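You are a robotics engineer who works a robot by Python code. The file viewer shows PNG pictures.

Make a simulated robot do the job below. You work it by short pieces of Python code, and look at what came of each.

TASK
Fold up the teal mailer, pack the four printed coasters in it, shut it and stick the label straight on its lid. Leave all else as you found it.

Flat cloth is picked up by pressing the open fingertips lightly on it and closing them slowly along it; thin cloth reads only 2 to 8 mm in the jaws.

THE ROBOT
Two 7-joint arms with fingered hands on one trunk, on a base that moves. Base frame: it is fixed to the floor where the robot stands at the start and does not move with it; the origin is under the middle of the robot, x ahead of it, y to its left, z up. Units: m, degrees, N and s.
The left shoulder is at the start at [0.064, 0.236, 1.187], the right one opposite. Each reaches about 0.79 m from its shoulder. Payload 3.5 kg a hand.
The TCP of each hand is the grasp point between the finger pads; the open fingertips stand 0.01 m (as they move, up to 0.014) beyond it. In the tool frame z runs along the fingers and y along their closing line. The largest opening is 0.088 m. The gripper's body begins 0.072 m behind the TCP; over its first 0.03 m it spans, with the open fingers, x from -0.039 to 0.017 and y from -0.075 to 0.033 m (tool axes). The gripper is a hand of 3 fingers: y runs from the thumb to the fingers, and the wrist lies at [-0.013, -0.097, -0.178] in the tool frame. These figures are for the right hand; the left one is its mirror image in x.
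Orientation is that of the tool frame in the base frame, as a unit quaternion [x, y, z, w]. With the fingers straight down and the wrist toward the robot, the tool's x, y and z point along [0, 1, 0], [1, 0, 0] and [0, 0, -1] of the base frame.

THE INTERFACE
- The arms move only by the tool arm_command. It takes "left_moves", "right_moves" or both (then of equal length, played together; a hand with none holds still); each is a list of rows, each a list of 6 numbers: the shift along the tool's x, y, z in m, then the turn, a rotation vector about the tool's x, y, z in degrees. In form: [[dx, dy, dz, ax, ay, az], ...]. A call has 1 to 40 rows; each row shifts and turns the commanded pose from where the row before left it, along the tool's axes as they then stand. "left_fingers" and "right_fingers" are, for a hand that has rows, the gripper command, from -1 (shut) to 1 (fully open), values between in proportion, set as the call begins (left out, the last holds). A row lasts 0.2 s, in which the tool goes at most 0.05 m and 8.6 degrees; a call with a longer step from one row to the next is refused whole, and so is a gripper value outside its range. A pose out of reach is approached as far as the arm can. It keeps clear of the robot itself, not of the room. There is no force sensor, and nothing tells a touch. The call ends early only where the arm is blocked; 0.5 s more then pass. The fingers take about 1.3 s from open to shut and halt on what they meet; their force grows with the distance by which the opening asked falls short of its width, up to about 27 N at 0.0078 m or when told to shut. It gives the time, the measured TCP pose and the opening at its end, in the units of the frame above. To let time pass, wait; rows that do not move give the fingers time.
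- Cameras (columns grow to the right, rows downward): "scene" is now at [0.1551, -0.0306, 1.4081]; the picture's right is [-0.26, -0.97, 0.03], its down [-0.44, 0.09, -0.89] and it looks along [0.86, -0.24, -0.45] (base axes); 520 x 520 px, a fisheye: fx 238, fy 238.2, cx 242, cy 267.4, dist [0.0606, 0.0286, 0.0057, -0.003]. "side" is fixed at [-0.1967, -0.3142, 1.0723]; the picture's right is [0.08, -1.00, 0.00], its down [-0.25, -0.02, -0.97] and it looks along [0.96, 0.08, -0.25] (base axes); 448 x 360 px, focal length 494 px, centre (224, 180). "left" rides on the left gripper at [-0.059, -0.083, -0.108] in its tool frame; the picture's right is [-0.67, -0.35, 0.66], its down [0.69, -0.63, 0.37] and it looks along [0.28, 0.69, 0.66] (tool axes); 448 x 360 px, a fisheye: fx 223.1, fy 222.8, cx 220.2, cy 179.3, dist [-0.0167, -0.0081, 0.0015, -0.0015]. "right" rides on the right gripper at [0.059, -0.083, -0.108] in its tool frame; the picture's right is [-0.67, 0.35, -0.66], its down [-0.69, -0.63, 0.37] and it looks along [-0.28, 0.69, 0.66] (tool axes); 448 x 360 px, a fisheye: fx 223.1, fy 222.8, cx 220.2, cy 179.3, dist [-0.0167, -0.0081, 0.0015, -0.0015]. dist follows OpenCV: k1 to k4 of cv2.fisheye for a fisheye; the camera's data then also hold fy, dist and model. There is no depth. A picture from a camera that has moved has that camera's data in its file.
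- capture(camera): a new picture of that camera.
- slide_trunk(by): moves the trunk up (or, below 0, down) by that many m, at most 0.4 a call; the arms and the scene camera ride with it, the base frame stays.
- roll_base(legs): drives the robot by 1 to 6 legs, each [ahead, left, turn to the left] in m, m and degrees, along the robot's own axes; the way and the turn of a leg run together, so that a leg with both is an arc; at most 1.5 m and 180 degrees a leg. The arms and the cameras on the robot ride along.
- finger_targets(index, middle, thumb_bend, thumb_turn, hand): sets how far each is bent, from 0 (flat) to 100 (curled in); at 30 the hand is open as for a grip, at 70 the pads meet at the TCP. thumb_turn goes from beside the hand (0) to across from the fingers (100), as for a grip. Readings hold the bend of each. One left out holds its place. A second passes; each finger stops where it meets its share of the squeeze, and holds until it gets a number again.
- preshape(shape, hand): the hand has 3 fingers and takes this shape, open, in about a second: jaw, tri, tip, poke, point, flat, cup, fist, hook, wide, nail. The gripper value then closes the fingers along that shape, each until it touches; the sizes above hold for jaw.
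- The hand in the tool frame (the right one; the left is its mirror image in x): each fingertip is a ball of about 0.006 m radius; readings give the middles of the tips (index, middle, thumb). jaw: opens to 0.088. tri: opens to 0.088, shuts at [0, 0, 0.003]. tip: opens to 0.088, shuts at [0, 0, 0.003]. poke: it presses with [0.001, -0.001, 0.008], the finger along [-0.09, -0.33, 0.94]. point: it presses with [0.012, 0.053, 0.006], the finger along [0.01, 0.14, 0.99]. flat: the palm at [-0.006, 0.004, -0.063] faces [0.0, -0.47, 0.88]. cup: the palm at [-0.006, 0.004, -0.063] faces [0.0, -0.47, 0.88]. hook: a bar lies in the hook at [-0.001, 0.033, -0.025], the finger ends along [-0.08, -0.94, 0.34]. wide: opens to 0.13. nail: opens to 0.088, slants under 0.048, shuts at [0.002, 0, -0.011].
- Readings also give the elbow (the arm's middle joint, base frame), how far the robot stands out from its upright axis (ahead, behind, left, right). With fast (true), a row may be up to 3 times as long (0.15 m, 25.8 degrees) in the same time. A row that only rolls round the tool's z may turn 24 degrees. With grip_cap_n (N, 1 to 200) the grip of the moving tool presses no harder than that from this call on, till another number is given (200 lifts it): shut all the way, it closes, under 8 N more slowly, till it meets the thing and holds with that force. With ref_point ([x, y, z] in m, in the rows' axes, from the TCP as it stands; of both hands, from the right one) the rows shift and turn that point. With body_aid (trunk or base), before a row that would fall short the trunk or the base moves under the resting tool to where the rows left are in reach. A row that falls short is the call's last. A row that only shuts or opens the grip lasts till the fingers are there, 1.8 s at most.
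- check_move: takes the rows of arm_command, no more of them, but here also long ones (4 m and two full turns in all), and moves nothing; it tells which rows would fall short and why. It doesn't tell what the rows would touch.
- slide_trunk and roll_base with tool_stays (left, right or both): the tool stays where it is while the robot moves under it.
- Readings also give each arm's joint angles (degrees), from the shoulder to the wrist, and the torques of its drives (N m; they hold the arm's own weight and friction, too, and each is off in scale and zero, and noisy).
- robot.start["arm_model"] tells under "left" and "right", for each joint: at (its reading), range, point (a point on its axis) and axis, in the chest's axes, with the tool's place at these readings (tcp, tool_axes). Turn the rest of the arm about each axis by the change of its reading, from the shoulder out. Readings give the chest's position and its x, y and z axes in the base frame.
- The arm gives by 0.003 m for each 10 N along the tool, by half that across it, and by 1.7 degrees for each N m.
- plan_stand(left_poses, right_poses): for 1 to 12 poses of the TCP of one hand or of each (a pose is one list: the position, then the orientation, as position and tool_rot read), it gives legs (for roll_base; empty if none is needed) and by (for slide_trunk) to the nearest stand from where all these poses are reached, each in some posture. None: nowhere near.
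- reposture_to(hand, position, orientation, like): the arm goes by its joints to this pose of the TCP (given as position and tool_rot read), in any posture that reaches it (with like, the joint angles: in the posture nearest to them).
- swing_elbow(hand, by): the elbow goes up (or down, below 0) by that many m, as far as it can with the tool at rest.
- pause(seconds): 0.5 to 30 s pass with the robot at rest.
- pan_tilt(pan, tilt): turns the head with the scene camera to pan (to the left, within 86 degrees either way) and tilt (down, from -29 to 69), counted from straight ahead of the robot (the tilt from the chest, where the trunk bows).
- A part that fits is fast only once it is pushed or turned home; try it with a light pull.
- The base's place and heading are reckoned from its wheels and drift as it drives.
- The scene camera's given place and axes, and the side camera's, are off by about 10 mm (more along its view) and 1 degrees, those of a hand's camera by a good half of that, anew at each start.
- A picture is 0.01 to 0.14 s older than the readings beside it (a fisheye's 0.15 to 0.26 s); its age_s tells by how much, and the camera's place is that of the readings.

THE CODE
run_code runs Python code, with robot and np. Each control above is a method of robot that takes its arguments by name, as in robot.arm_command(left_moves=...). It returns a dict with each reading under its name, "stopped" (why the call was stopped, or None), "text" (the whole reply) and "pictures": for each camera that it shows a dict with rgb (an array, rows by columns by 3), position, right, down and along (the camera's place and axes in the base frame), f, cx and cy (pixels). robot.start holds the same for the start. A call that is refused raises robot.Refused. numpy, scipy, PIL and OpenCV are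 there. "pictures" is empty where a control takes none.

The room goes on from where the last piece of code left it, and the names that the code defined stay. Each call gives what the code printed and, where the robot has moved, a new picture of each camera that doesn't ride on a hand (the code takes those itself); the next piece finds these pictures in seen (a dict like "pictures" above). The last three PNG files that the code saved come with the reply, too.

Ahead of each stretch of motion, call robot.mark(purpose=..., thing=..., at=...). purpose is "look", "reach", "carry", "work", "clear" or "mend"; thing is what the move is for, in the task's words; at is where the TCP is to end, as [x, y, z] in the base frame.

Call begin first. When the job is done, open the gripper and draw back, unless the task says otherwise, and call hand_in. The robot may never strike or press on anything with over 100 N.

Request:
begin()

```text
The code runs in /workdir/runs/start0.
time: 0.0
left_position: [0.3377, -0.059, 0.9406]
left_tool_rot: [0.707, 0.707, 0.0, -0.002]
left_finger_gap: 0.0876
left_shape: jaw
left_bend: [30.0, 30.0, 30.0, 97.0]
left_fingertips: [[-0.0051, 0.0492, 0.002], [0.0095, 0.0502, 0.0026], [0.0005, -0.0498, 0.0012]]
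left_joint angles: [78.9, 16.1, -75.4, 121.6, 159.7, 146.9, -129.4]
left_joint torques: [11.04, 1.35, 4.28, 1.13, -0.31, -0.07, 0.03]
left_elbow: [0.352, 0.2186, 1.0974]
right_position: [0.3555, -0.4348, 0.8772]
right_tool_rot: [0.707, 0.707, 0.0, -0.001]
right_finger_gap: 0.0874
right_shape: jaw
right_bend: [30.0, 30.0, 30.0, 97.0]
right_fingertips: [[0.0051, 0.0492, 0.0017], [-0.0088, 0.0498, 0.0032], [-0.0005, -0.0502, 0.0019]]
right_joint angles: [-37.5, 103.5, 6.8, 123.7, 44.5, -30.1, 75.1]
right_joint torques: [3.19, 6.94, 3.83, 0.17, -0.14, 0.0, -0.04]
right_elbow: [0.0523, -0.5349, 1.2386]
trunk travel left (down, up): [-0.253, 0.201]
robot x, y, heading: [-0.0012, 0.0011, 0.1]
stands out: [0.427, 0.23, 0.304, 0.606]
chest position: [0.0044, -0.0029, 1.1757]
chest axes: [[0.9939, 0.0002, -0.1105], [0.0, 1.0, 0.0018], [0.1105, -0.0018, 0.9939]]
head pan, tilt: [-15.1, 20.8]
at 0 s; pictures: scene, side
```

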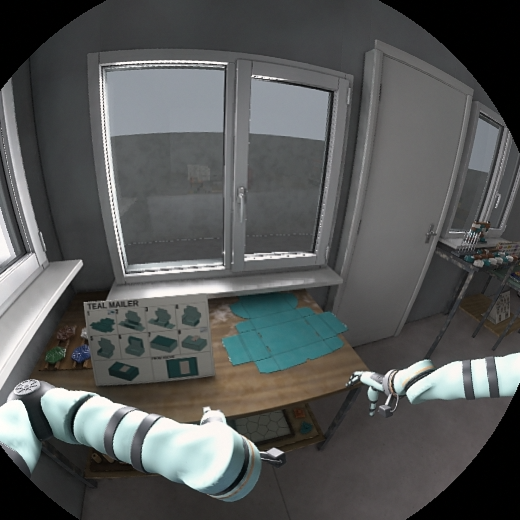

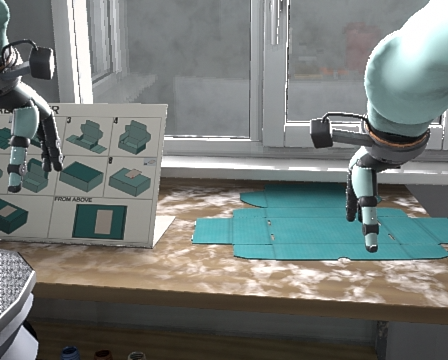

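```python
import cv2, json
from PIL import Image
print(robot.start.keys())
print({k:v for k,v in robot.start['pictures']['scene'].items() if k!='rgb'})
print(robot.start['arm_model'])
def save(p,name,box=None,s=3):
    im=Image.fromarray(p['rgb'] if isinstance(p,dict) else p)
    if box: im=im.crop(box)
    im=im.resize((int(im.width*s),int(im.height*s)),Image.LANCZOS); im.save(name)
sc=robot.start['pictures']['scene']; sd=robot.start['pictures']['side']
save(sc,'a.png',(20,270,380,490),4)
save(sd,'b.png',None,3)
r=robot.capture(camera='left'); print(r.keys()); 
save(r['pictures']['left'],'c.png',None,2)
print([m for m in dir(robot) if not m.startswith('_')])
```

```text
dict_keys(['stopped', 'text', 'time', 'left_position', 'left_tool_rot', 'left_finger_gap', 'left_shape', 'left_bend', 'left_fingertips', 'left_joint angles', 'left_joint torques', 'left_elbow', 'right_position', 'right_tool_rot', 'right_finger_gap', 'right_shape', 'right_bend', 'right_fingertips', 'right_joint angles', 'right_joint torques', 'right_elbow', 'trunk travel left (down, up)', 'robot x, y, heading', 'stands out', 'chest position', 'chest axes', 'head pan, tilt', 'pictures', 'arm_model'])
{'position': array([ 0.1551, -0.0306,  1.4081]), 'right': array([-0.2595, -0.9654,  0.0271]), 'down': array([-0.4436,  0.0942, -0.8913]), 'along': array([ 0.8579, -0.2433, -0.4527]), 'f': 238.0, 'cx': 242.0, 'cy': 267.4, 'fy': 238.2, 'dist': array([ 0.0606,  0.0286,  0.0057, -0.003 ]), 'model': 'fisheye', 'age_s': 0.175}
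{'left': {'at': [78.88, 16.05, -75.38, 121.57, 159.75, 146.92, -129.44], 'range': [[-66.0, 170.0], [-23.0, 147.0], [-147.0, 147.0], [2.0, 144.0], [-164.0, 164.0], [-164.0, 164.0], [-172.0, 172.0]], 'point': [[0.0375, 0.1752, 0.0007], [0.0571, 0.2378, 0.016], [0.1457, 0.2412, -0.001], [0.3535, 0.2203, -0.042], [0.3334, 0.1265, -0.0416], [0.2384, -0.0427, -0.0298], [0.2762, -0.0428, -0.0697]], 'axis': [[0.0004, -0.9559, -0.2938], [0.1909, -0.2883, 0.9383], [-0.9814, -0.0375, 0.1881], [-0.1895, 0.0374, -0.9812], [0.4885, 0.8704, -0.0612], [0.1429, 0.5521, 0.8214], [-0.6866, 0.002, 0.727]], 'slides': [False, False, False, False, False, False, False], 'tcp': [0.3544, -0.0559, -0.1957], 'tool_axes': [[0.0002, 1.0, -0.0025], [0.9938, 0.0001, 0.1108], [0.1108, -0.0026, -0.9938]]}, 'right': {'at': [-37.45, 103.49, 6.81, 123.66, 44.49, -30.13, 75.1], 'range': [[-66.0, 170.0], [-23.0, 147.0], [-147.0, 147.0], [2.0, 144.0], [-164.0, 164.0], [-164.0, 164.0], [-172.0, 172.0]], 'point': [[0.0375, -0.1709, 0.0013], [0.0253, -0.237, 0.0053], [0.0217, -0.3245, 0.0277], [0.0382, -0.5331, 0.066], [0.1186, -0.522, 0.0149], [0.2622, -0.4434, -0.09], [0.3, -0.4435, -0.1299]], 'axis': [[-0.0008, -0.9548, 0.2973], [-0.795, 0.1809, 0.579], [-0.0399, -0.968, 0.2476], [0.5068, 0.194, 0.84], [0.7389, 0.4042, -0.5392], [0.9521, -0.2205, 0.2118], [0.6867, -0.0016, -0.7269]], 'slides': [False, False, False, False, False, False, False], 'tcp': [0.3782, -0.4311, -0.256], 'tool_axes': [[-0.0015, 1.0, -0.0036], [0.9938, 0.0019, 0.1109], [0.1109, -0.0034, -0.9938]]}}
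dict_keys(['stopped', 'text', 'taken', 'pictures'])
['Refused', 'start']
at 0 s; pictures: a.png, b.png, c.png
```

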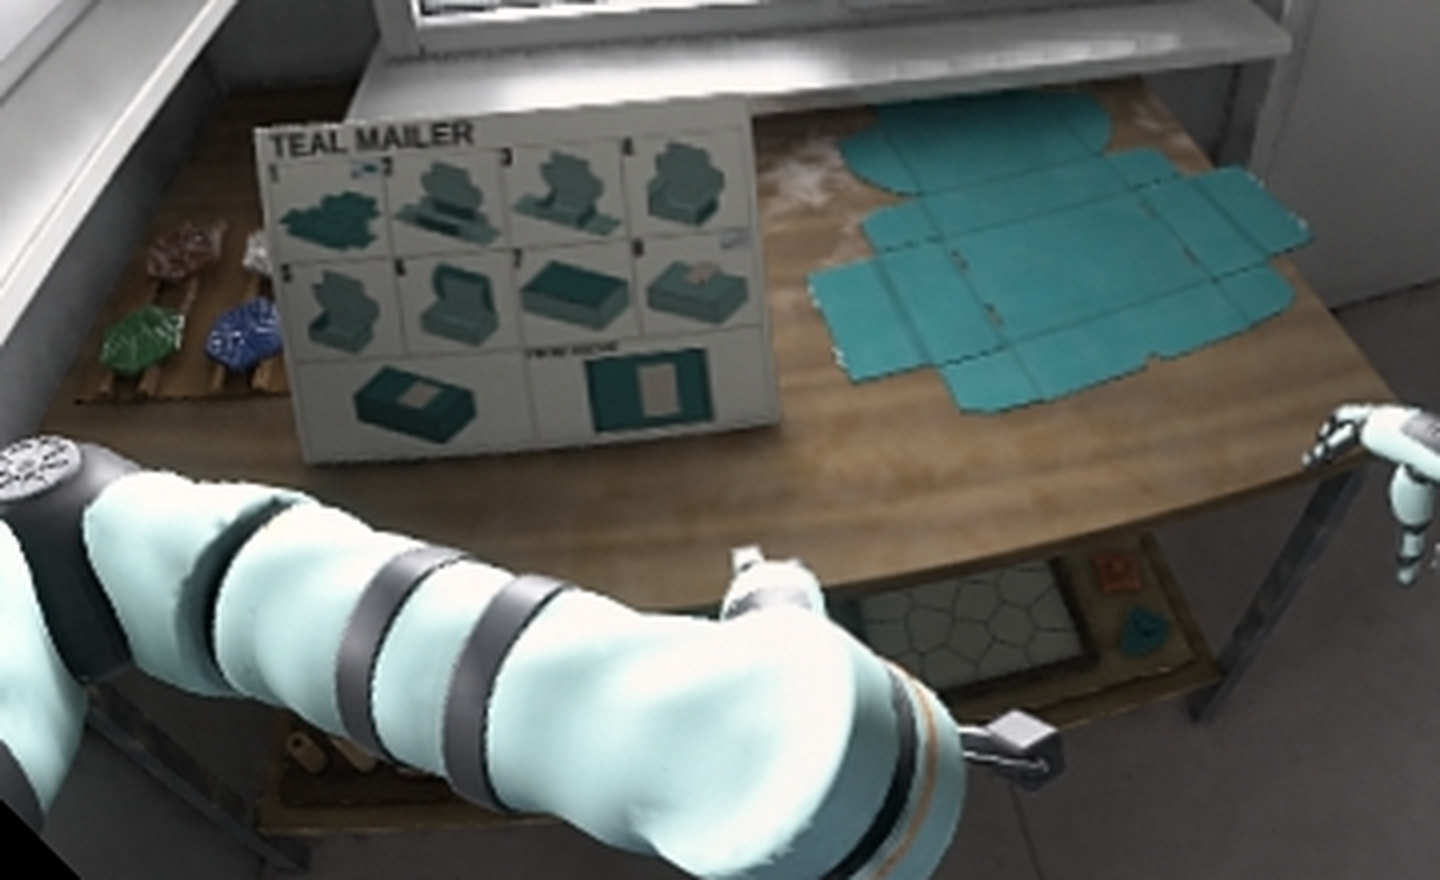

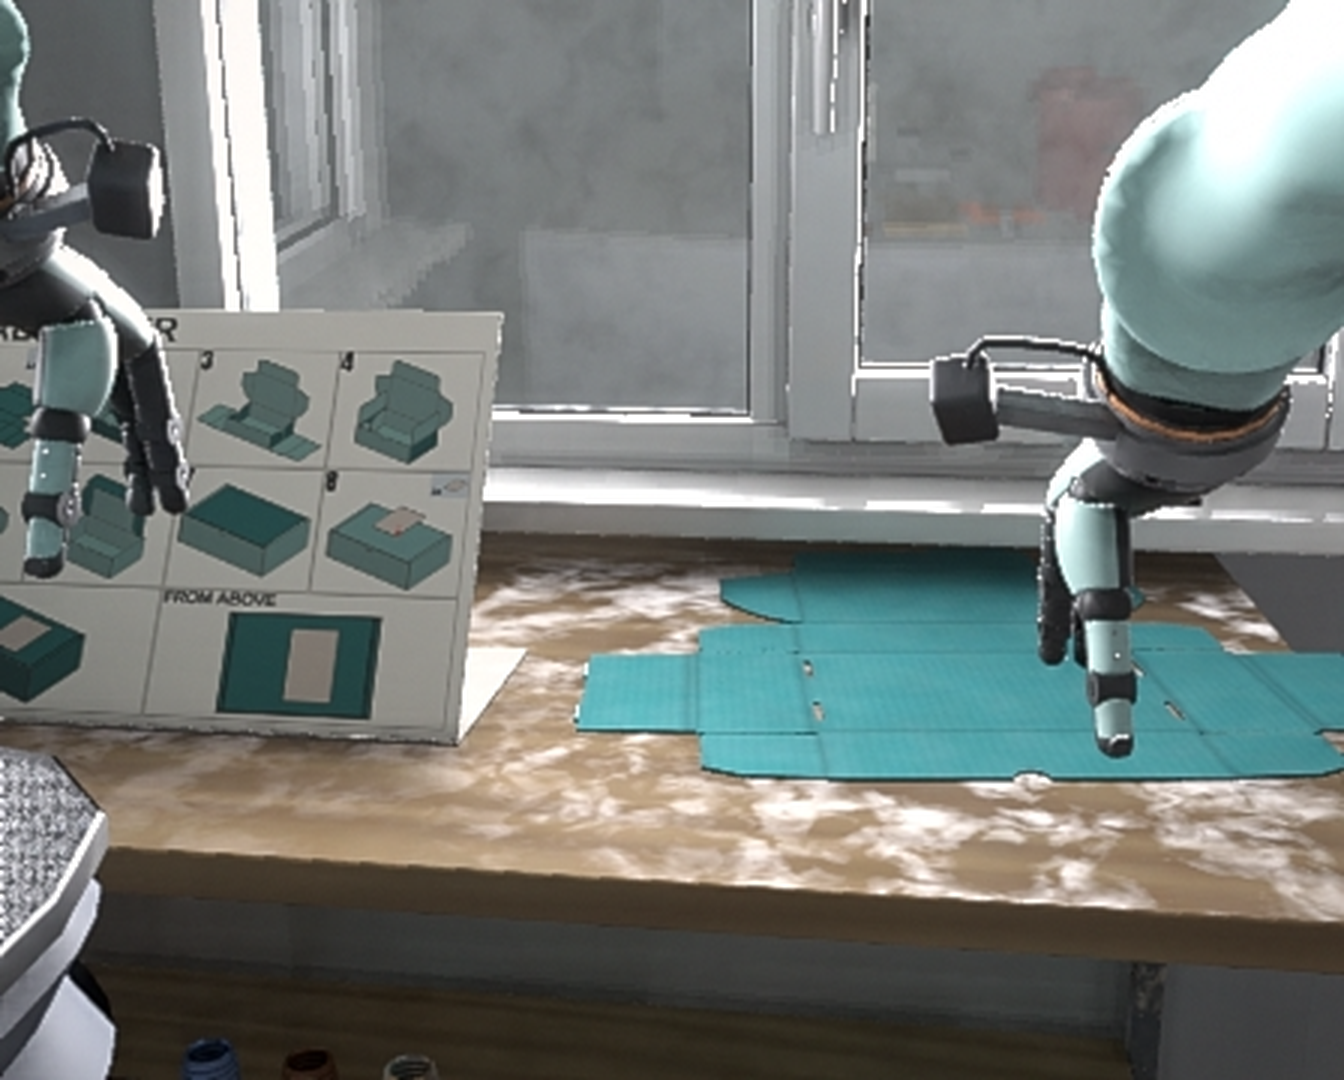

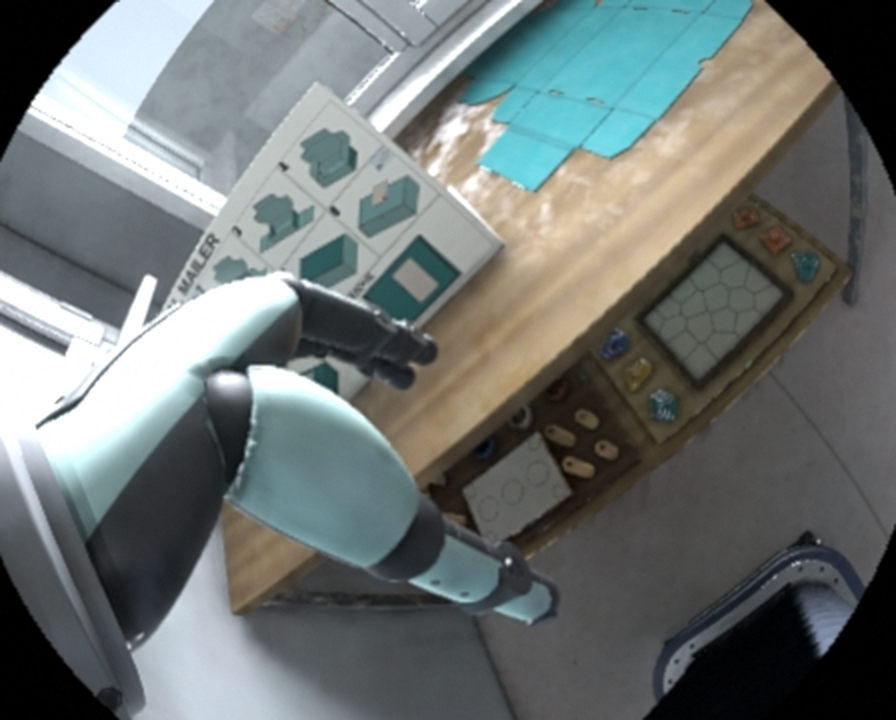

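```python
save(sc,'a.png',(75,285,225,395),9)
save(sd,'b.png',(0,95,180,255),7)
save(sc,'c.png',(400,180,520,360),6)
```

```text
at 0 s; pictures: a.png, b.png, c.png
```

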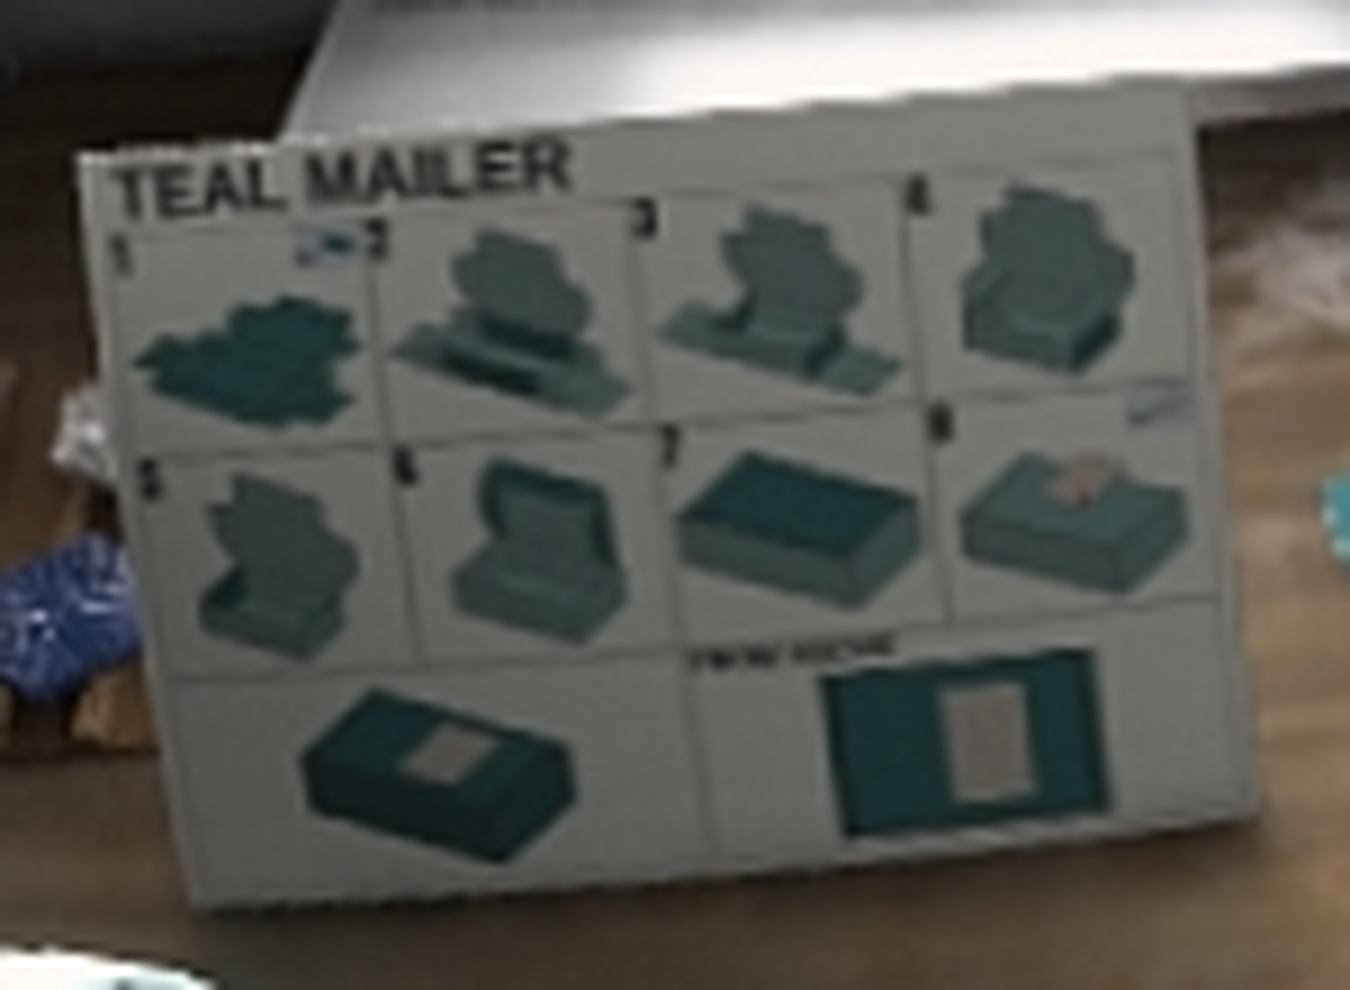

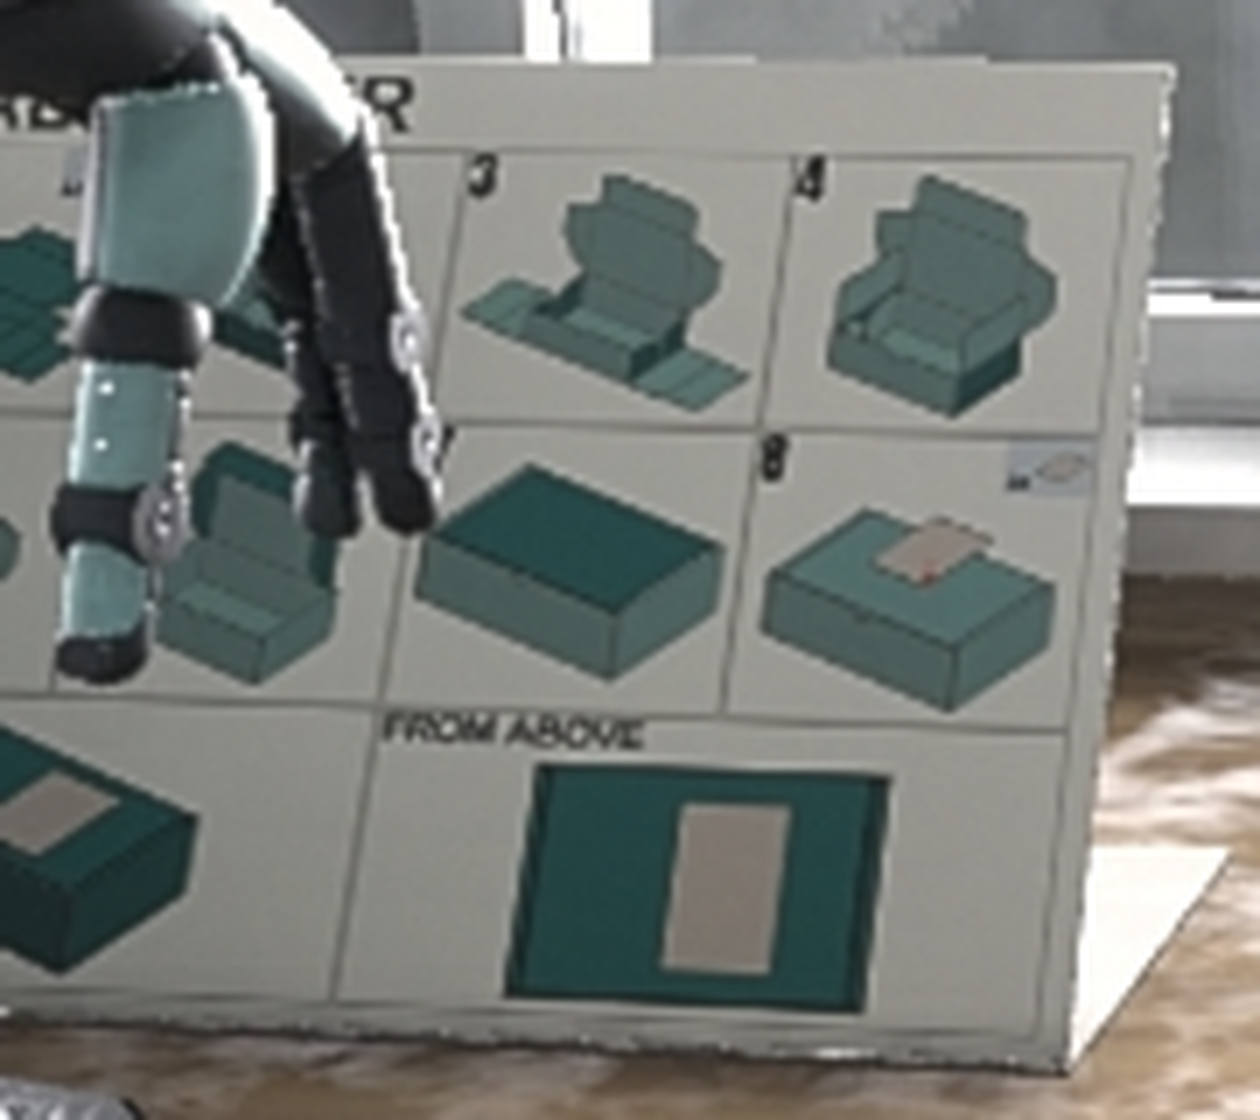

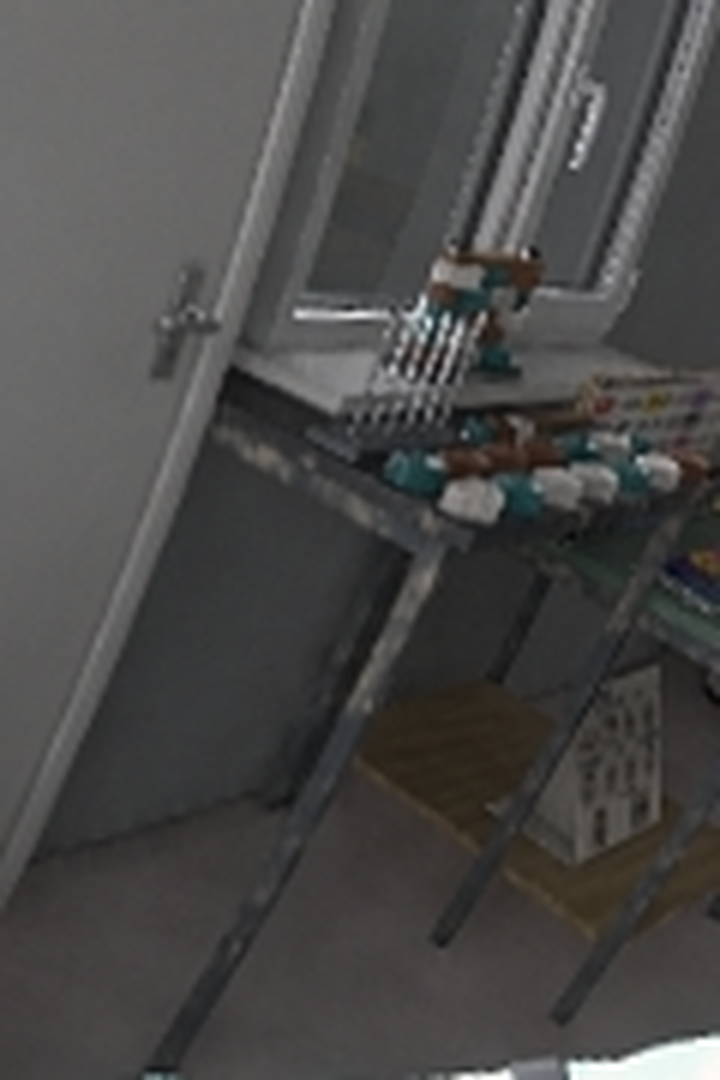

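```python
lib = r'''
import numpy as np, cv2
from PIL import Image, ImageDraw
from scipy.spatial.transform import Rotation as Rot, Slerp
from scipy.optimize import least_squares
def save(p,name,box=None,s=3):
    im=Image.fromarray(p['rgb'] if isinstance(p,dict) else p)
    if box: im=im.crop(box)
    im=im.resize((int(im.width*s),int(im.height*s)),Image.LANCZOS); im.save(name)
def camR(c):
    M=np.array([c['right'],c['down'],c['along']],float).T
    u,_,vt=np.linalg.svd(M); return u@vt
def proj(c,P):
    P=np.asarray(P,float); sh=P.shape[:-1]; P=P.reshape(-1,3)
    q=(P-c['position'])@camR(c)
    f=c['f']; fy=c.get('fy',f)
    if c.get('model')=='fisheye':
        r=np.hypot(q[:,0],q[:,1])+1e-12; th=np.arctan2(r,q[:,2]); k=c['dist']
        td=th*(1+k[0]*th**2+k[1]*th**4+k[2]*th**6+k[3]*th**8)
        td=np.where(th>1.7,10,td)
        uv=np.stack([c['cx']+f*td*q[:,0]/r,c['cy']+fy*td*q[:,1]/r],1)
    else:
        uv=np.stack([c['cx']+f*q[:,0]/q[:,2],c['cy']+fy*q[:,1]/q[:,2]],1)
    return uv.reshape(sh+(2,))
def ray(c,uv):
    f=c['f']; fy=c.get('fy',f)
    x=(uv[0]-c['cx'])/f; y=(uv[1]-c['cy'])/fy
    if c.get('model')=='fisheye':
        td=np.hypot(x,y)+1e-12; th=td; k=c['dist']
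        for i in range(30):
            g=th*(1+k[0]*th**2+k[1]*th**4+k[2]*th**6+k[3]*th**8)-td
            dg=1+3*k[0]*th**2+5*k[1]*th**4+7*k[2]*th**6+9*k[3]*th**8
            th-=g/dg
        d=np.array([np.sin(th)*x/td,np.sin(th)*y/td,np.cos(th)])
    else:
        d=np.array([x,y,1.]); d/=np.linalg.norm(d)
    return camR(c)@d
def onz(c,uv,z):
    d=ray(c,uv); return c['position']+d*(z-c['position'][2])/d[2]
def onplane(c,uv,p0,n):
    d=ray(c,uv); n=np.asarray(n,float); return c['position']+d*((np.asarray(p0)-c['position'])@n)/(d@n)
def tri(obs):
    A=np.zeros((3,3)); b=np.zeros(3)
    for c,uv in obs:
        d=ray(c,uv); M=np.eye(3)-np.outer(d,d); A+=M; b+=M@c['position']
    P=np.linalg.solve(A,b)
    return P,[float(np.linalg.norm(np.cross(P-c['position'],ray(c,uv)))) for c,uv in obs]
def ortho(c,z,xr,yr,res=0.001,name=None,grid=0.05):
    xs=np.arange(xr[1],xr[0],-res); ys=np.arange(yr[1],yr[0],-res)
    X,Y=np.meshgrid(xs,ys,indexing='ij')
    uv=proj(c,np.stack([X,Y,np.full_like(X,z)],-1)).astype(np.float32)
    im=cv2.remap(c['rgb'],uv[...,0],uv[...,1],cv2.INTER_CUBIC)
    if name:
        I=Image.fromarray(im); d=ImageDraw.Draw(I)
        if grid:
            for x in np.arange(np.ceil(xr[0]/grid)*grid,xr[1],grid):
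                r=(xr[1]-x)/res; d.line([(0,r),(12,r)],fill=(255,255,0)); d.text((14,r-5),'%.2f'%x,fill=(255,255,0))
                for y in np.arange(np.ceil(yr[0]/grid)*grid,yr[1],grid):
                    cc=(yr[1]-y)/res; d.line([(cc-2,r),(cc+2,r)],fill=(255,0,0)); d.line([(cc,r-2),(cc,r+2)],fill=(255,0,0))
            for y in np.arange(np.ceil(yr[0]/grid)*grid,yr[1],grid):
                cc=(yr[1]-y)/res; d.line([(cc,0),(cc,12)],fill=(255,255,0)); d.text((cc-12,14),'%.2f'%y,fill=(255,255,0))
        I.save(name)
    return im
'''
open('lib.py','w').write(lib); exec(lib)
np.set_printoptions(precision=4,suppress=True,linewidth=150)
L0=r['pictures']['left']
R0=robot.capture(camera='right')['pictures']['right']
save(R0,'c.png',None,3)
# correspondences
def S(x,y): return (20+x/4-0.5,270+y/4-0.5)
def D(x,y): return (x/3-0.5,y/3-0.5)
def Lh(x,y): return (x/2-.5,y/2-.5)
for nm,a,b,c in [('card BR',S(778,425),D(458,743),Lh(504,247)),('inner near',S(853,381),D(579,730),Lh(535,191)),('inner far',S(811,274),D(589,656),Lh(478,163)),('card TR',S(750,97),D(503,314),Lh(318,83)),('notch',S(1152,354),D(1032,773),Lh(701,62))]:
    print(nm,tri([(sc,a),(sd,b),(L0,c)]),tri([(sc,a),(L0,c)])[0],tri([(sc,a),(sd,b)])[0])
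```

```text
card BR (array([ 0.6937, -0.1013,  0.6964]), [0.009486696957415554, 0.003958482483842561, 0.012390896821863125]) [ 0.7343 -0.104   0.6521] [ 0.6995 -0.0952  0.6961]
inner near (array([ 0.7248, -0.1795,  0.6983]), [0.011663821988056915, 0.0046656364444013125, 0.015898048589294937]) [ 0.7633 -0.1894  0.6606] [ 0.7361 -0.1719  0.6939]
inner far (array([ 0.8758, -0.1674,  0.6998]), [0.009147620419959004, 0.006496620193699332, 0.014866431626796338]) [ 0.9086 -0.175   0.6757] [ 0.8851 -0.16    0.6963]
card TR (array([ 0.8285, -0.1108,  0.968 ]), [0.009279010849586948, 0.0028372265611809667, 0.010131384430663026]) [ 0.8222 -0.1104  0.9719] [ 0.8372 -0.1058  0.9624]
notch (array([ 0.6606, -0.4654,  0.7109]), [0.020363314105743473, 0.0046383000838833436, 0.020587067465288992]) [ 0.6456 -0.4526  0.73  ] [ 0.6932 -0.4677  0.6909]
at 0 s; pictures: c.png
```

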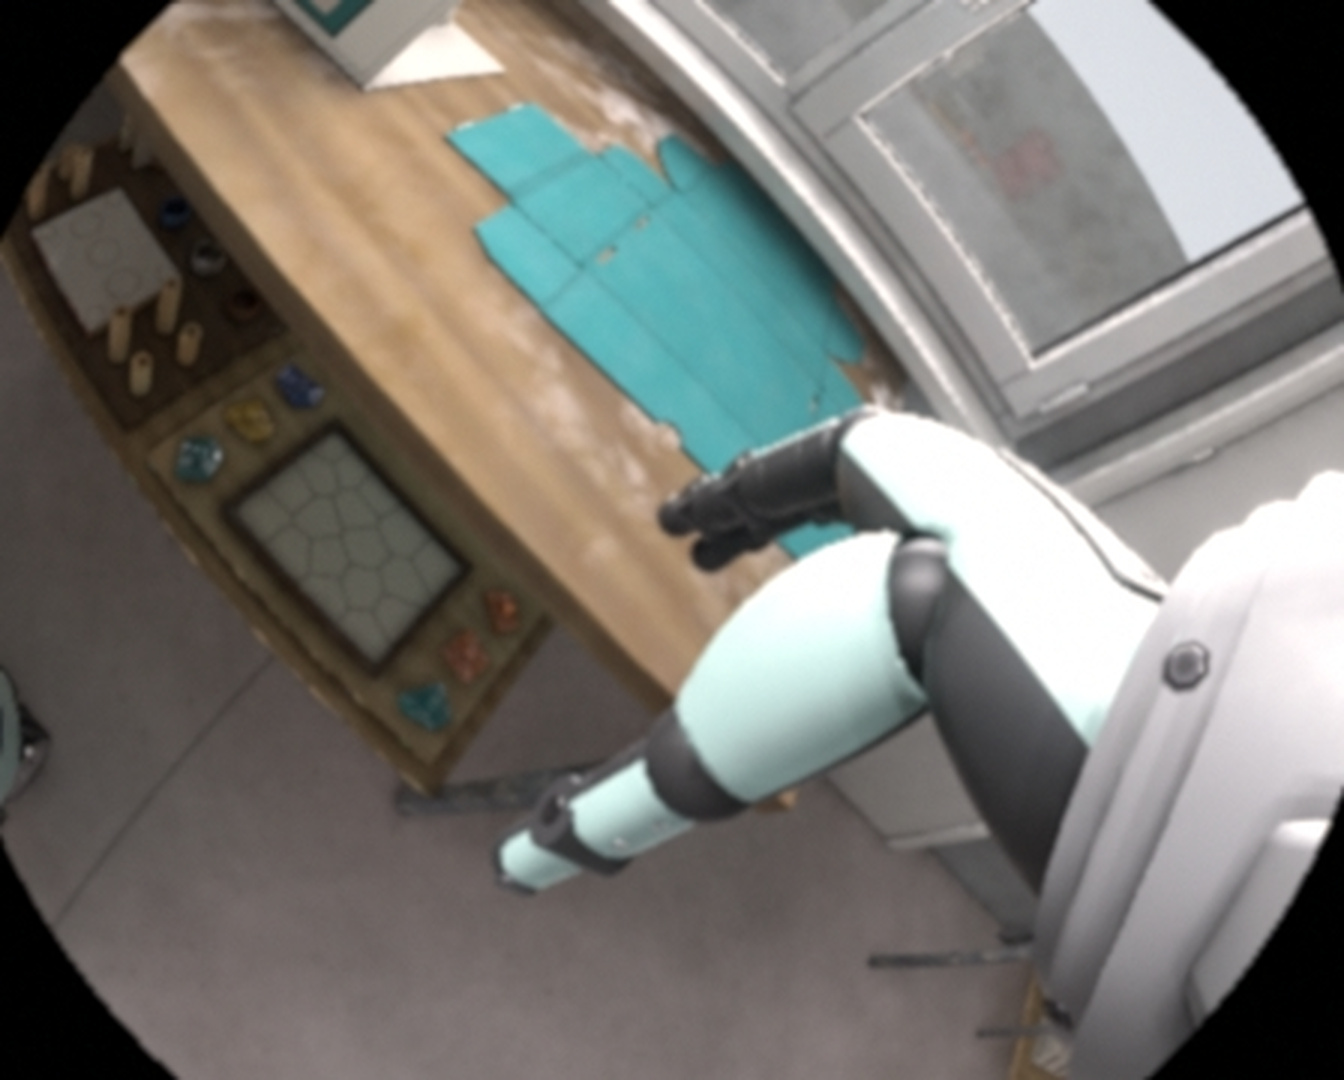

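```python
ortho(sc,0.70,(0.4,1.35),(-0.85,0.75),0.001,'a.png')
ortho(sd,0.70,(0.4,1.35),(-0.85,0.0),0.001,'b.png')
ortho(R0,0.70,(0.4,1.35),(-0.85,0.0),0.001,'c.png')
```

```text
at 0 s; pictures: a.png, b.png, c.png
```

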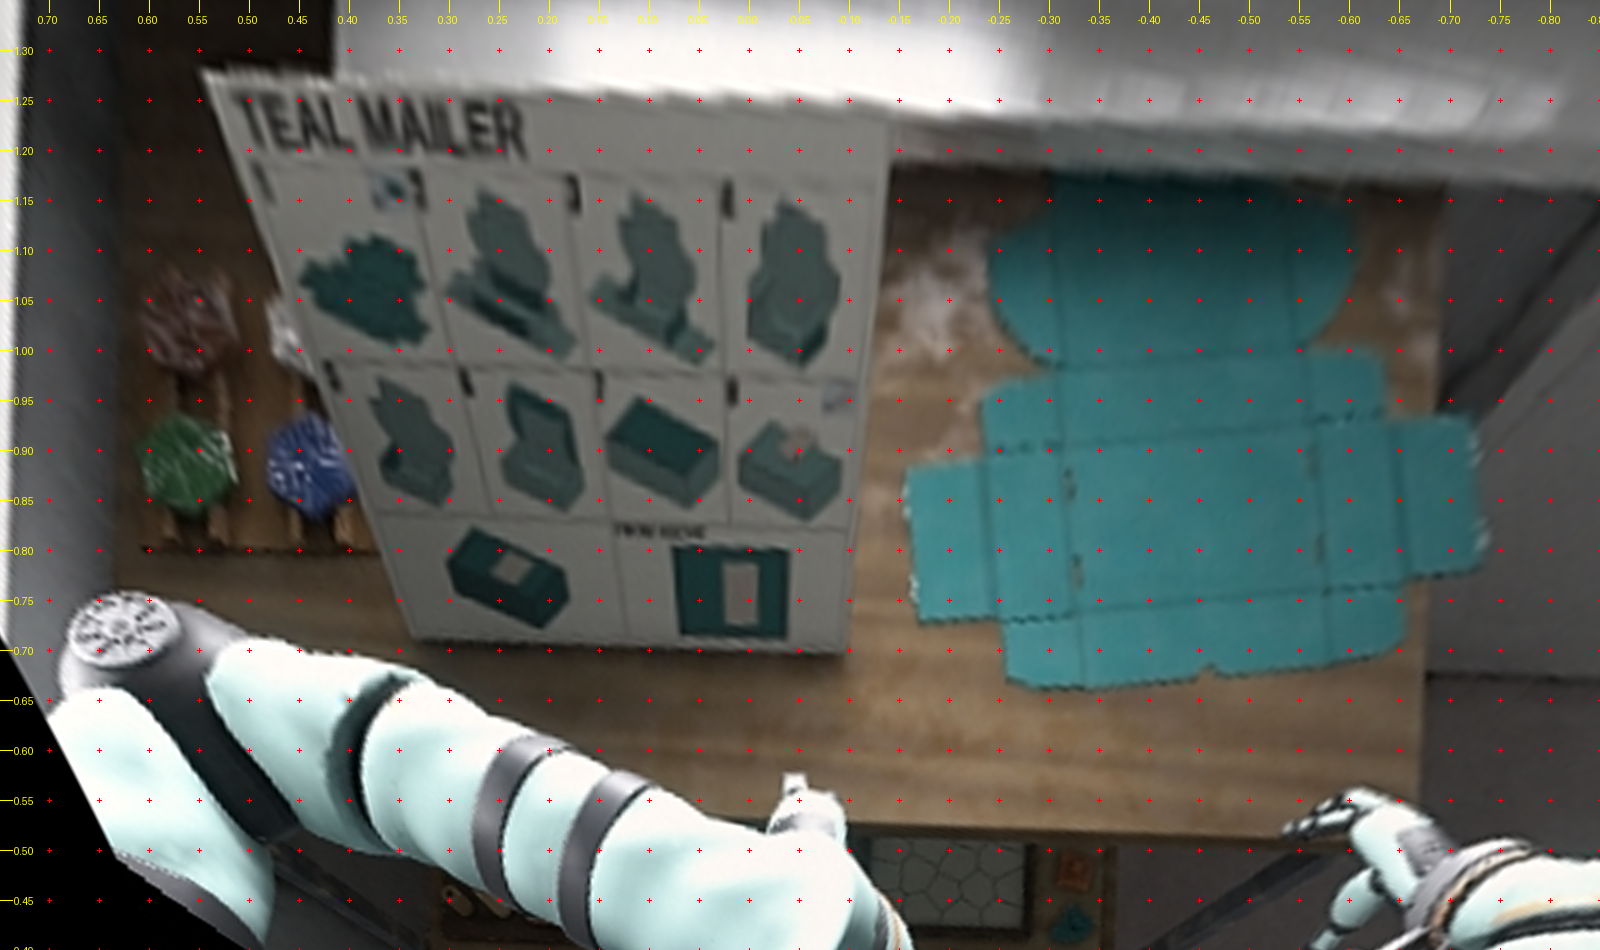

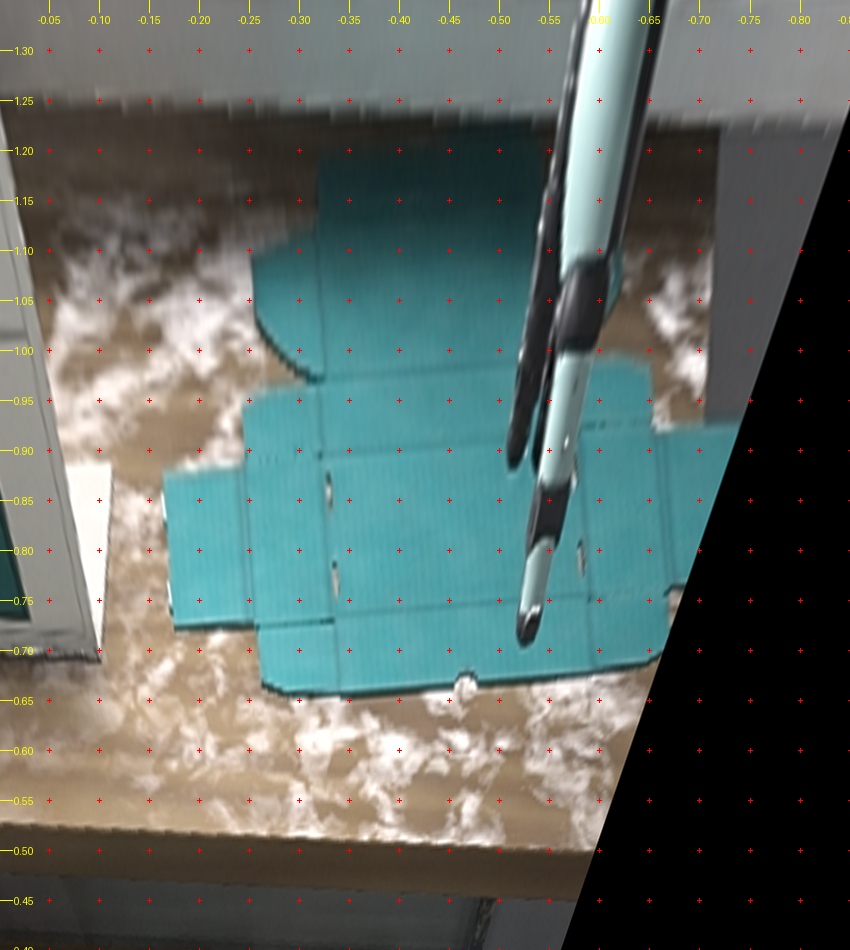

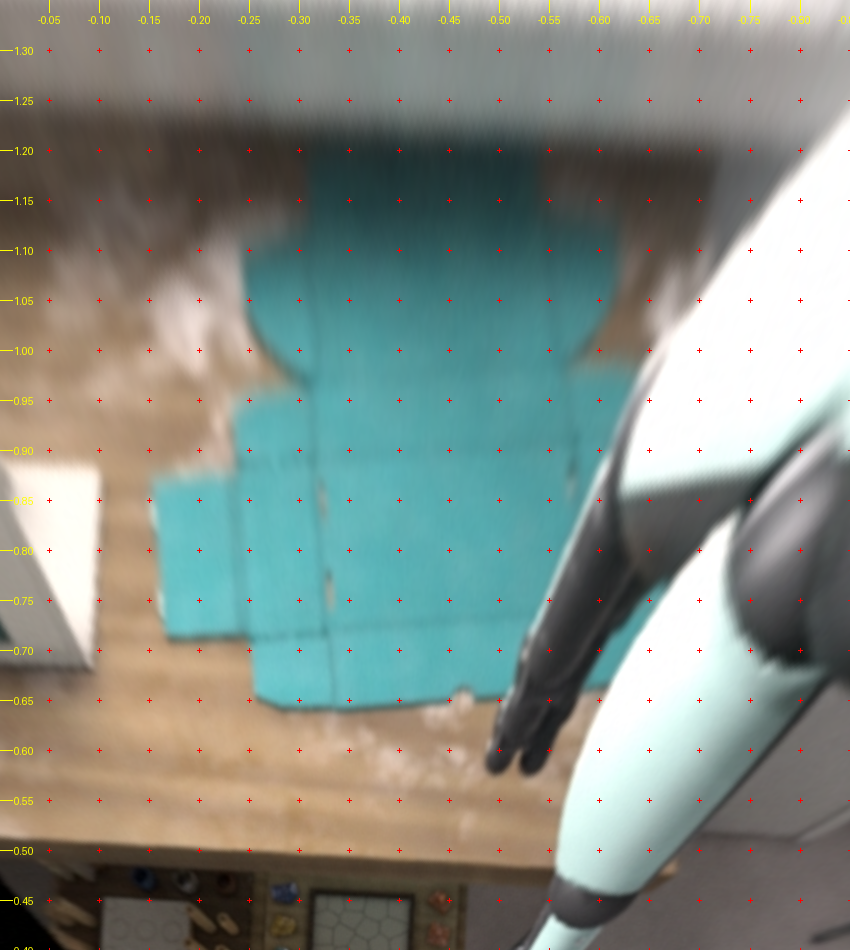

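```python
lib2 = r'''
AM=robot.start['arm_model']
def fk_chest(h,q):
    m=AM[h]; d=np.radians(np.array(q)-np.array(m['at']))
    R=np.eye(3); t=np.zeros(3); pts=[]; axs=[]
    for i in range(7):
        p=np.array(m['point'][i]); a=np.array(m['axis'][i]); a=a/np.linalg.norm(a)
        pts.append(R@p+t); axs.append(R@a)
        Ri=Rot.from_rotvec(a*d[i]).as_matrix()
        t=R@(p-Ri@p)+t; R=R@Ri
    T=np.array(m['tool_axes']).T; u,_,vt=np.linalg.svd(T); T=u@vt
    return R@np.array(m['tcp'])+t, R@T, np.array(pts), np.array(axs)
def chest(st):
    C=np.array(st['chest axes']).T; u,_,vt=np.linalg.svd(C); return np.array(st['chest position']),u@vt
def fk(h,q,ch):
    p,R,pts,axs=fk_chest(h,q); c,C=ch
    return C@p+c, C@R, pts@C.T+c, axs@C.T
def ik(h,p,R,q0,ch,it=80):
    q=np.array(q0,float); rg=np.array(AM[h]['range']); mid=rg.mean(1); half=(rg[:,1]-rg[:,0])/2
    for k in range(it):
        pp,RR,pts,axs=fk(h,q,ch)
        e=np.r_[p-pp,0.2*Rot.from_matrix(R@RR.T).as_rotvec()]
        if np.linalg.norm(e)<2e-4: break
        J=np.r_[np.cross(axs,pp-pts).T,0.2*axs.T]
        x=(q-mid)/half; W=np.where(np.abs(x)>0.999,1e-2,1.0)
        Jw=J*W
        Jp=W[:,None]*(Jw.T@np.linalg.inv(Jw@Jw.T+1e-4*np.eye(6)))
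        dq=Jp@e+(np.eye(7)-Jp@J)@(-0.1*x**5)
        n=np.abs(dq).max()
        if n>0.25: dq*=0.25/n
        q=np.clip(q+np.degrees(dq),rg[:,0],rg[:,1])
    pp,RR,pts,axs=fk(h,q,ch)
    return q,np.linalg.norm(p-pp),np.degrees(Rot.from_matrix(R@RR.T).magnitude()),pts
R_DOWN=np.array([[0,1,0],[1,0,0],[0,0,-1.]])
def Rz(a): return Rot.from_euler('z',a,degrees=True).as_matrix()
def Ry(a): return Rot.from_euler('y',a,degrees=True).as_matrix()
def Rx(a): return Rot.from_euler('x',a,degrees=True).as_matrix()
def ori(yaw=0,pitch=0,roll=0):
    # yaw: heading of tool y; pitch>0: fingers point forward (along heading); roll>0: fingers point to the left
    return Rz(yaw)@Ry(-pitch)@Rx(roll)@R_DOWN
def meas(h,st=None):
    st=st or ST['r']; return np.array(st[h+'_position']),Rot.from_quat(st[h+'_tool_rot']).as_matrix()
def tips(h,st=None):
    st=st or ST['r']; p,R=meas(h,st); return p+np.array(st[h+'_fingertips'])@R.T
'''
open('lib2.py','w').write(lib2); exec(lib2)
ST={'r':robot.start}
ch=chest(robot.start)
for h in ['left','right']:
    p,R,pts,axs=fk(h,robot.start[h+'_joint angles'],ch); print(p,meas(h)[0]); print(pts)
q=lambda R: Rot.from_matrix(R).as_quat().tolist()
print(robot.plan_stand(left_poses=[[0.80,-0.37,0.705]+q(ori(-30)),[0.6,-0.37,0.705]+q(ori(-30)),[0.6,-0.12,0.705]+q(ori(-90))],right_poses=[[0.80,-0.53,0.705]+q(ori(30)),[0.45,-0.45,0.68]+q(ori(0,30)),[0.6,-0.75,0.705]+q(ori(90))]))
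save(sd,'a.png',(170,170,448,280),5)
save(sd,'b.png',(335,170,400,260),12)
save(R0,'c.png',(150,130,300,310),6)
```

```text
[ 0.3354 -0.0582  0.9421] [ 0.3377 -0.059   0.9406]
[[ 0.0417  0.1723  1.1726]
 [ 0.0629  0.2349  1.1857]
 [ 0.1491  0.2384  1.1591]
 [ 0.3512  0.2178  1.0955]
 [ 0.3312  0.124   1.0979]
 [ 0.2381 -0.0453  1.1197]
 [ 0.2713 -0.0453  1.0759]]
[ 0.3515 -0.4331  0.8784] [ 0.3555 -0.4348  0.8772]
[[ 0.0418 -0.1738  1.1725]
 [ 0.0301 -0.2399  1.1778]
 [ 0.029  -0.3274  1.2003]
 [ 0.0497 -0.5361  1.2361]
 [ 0.1238 -0.5249  1.1764]
 [ 0.2548 -0.446   1.0563]
 [ 0.2879 -0.4459  1.0124]]
{'stopped': None, 'text': 'legs: [[0.225, -0.3, 0.0], [0.0, 0.0, -15.0]]\nby: -0.1', 'legs': [[0.225, -0.3, 0.0], [0.0, 0.0, -15.0]], 'by': -0.1, 'pictures': {}}
at 0 s; pictures: scene, side, a.png, b.png, c.png
```

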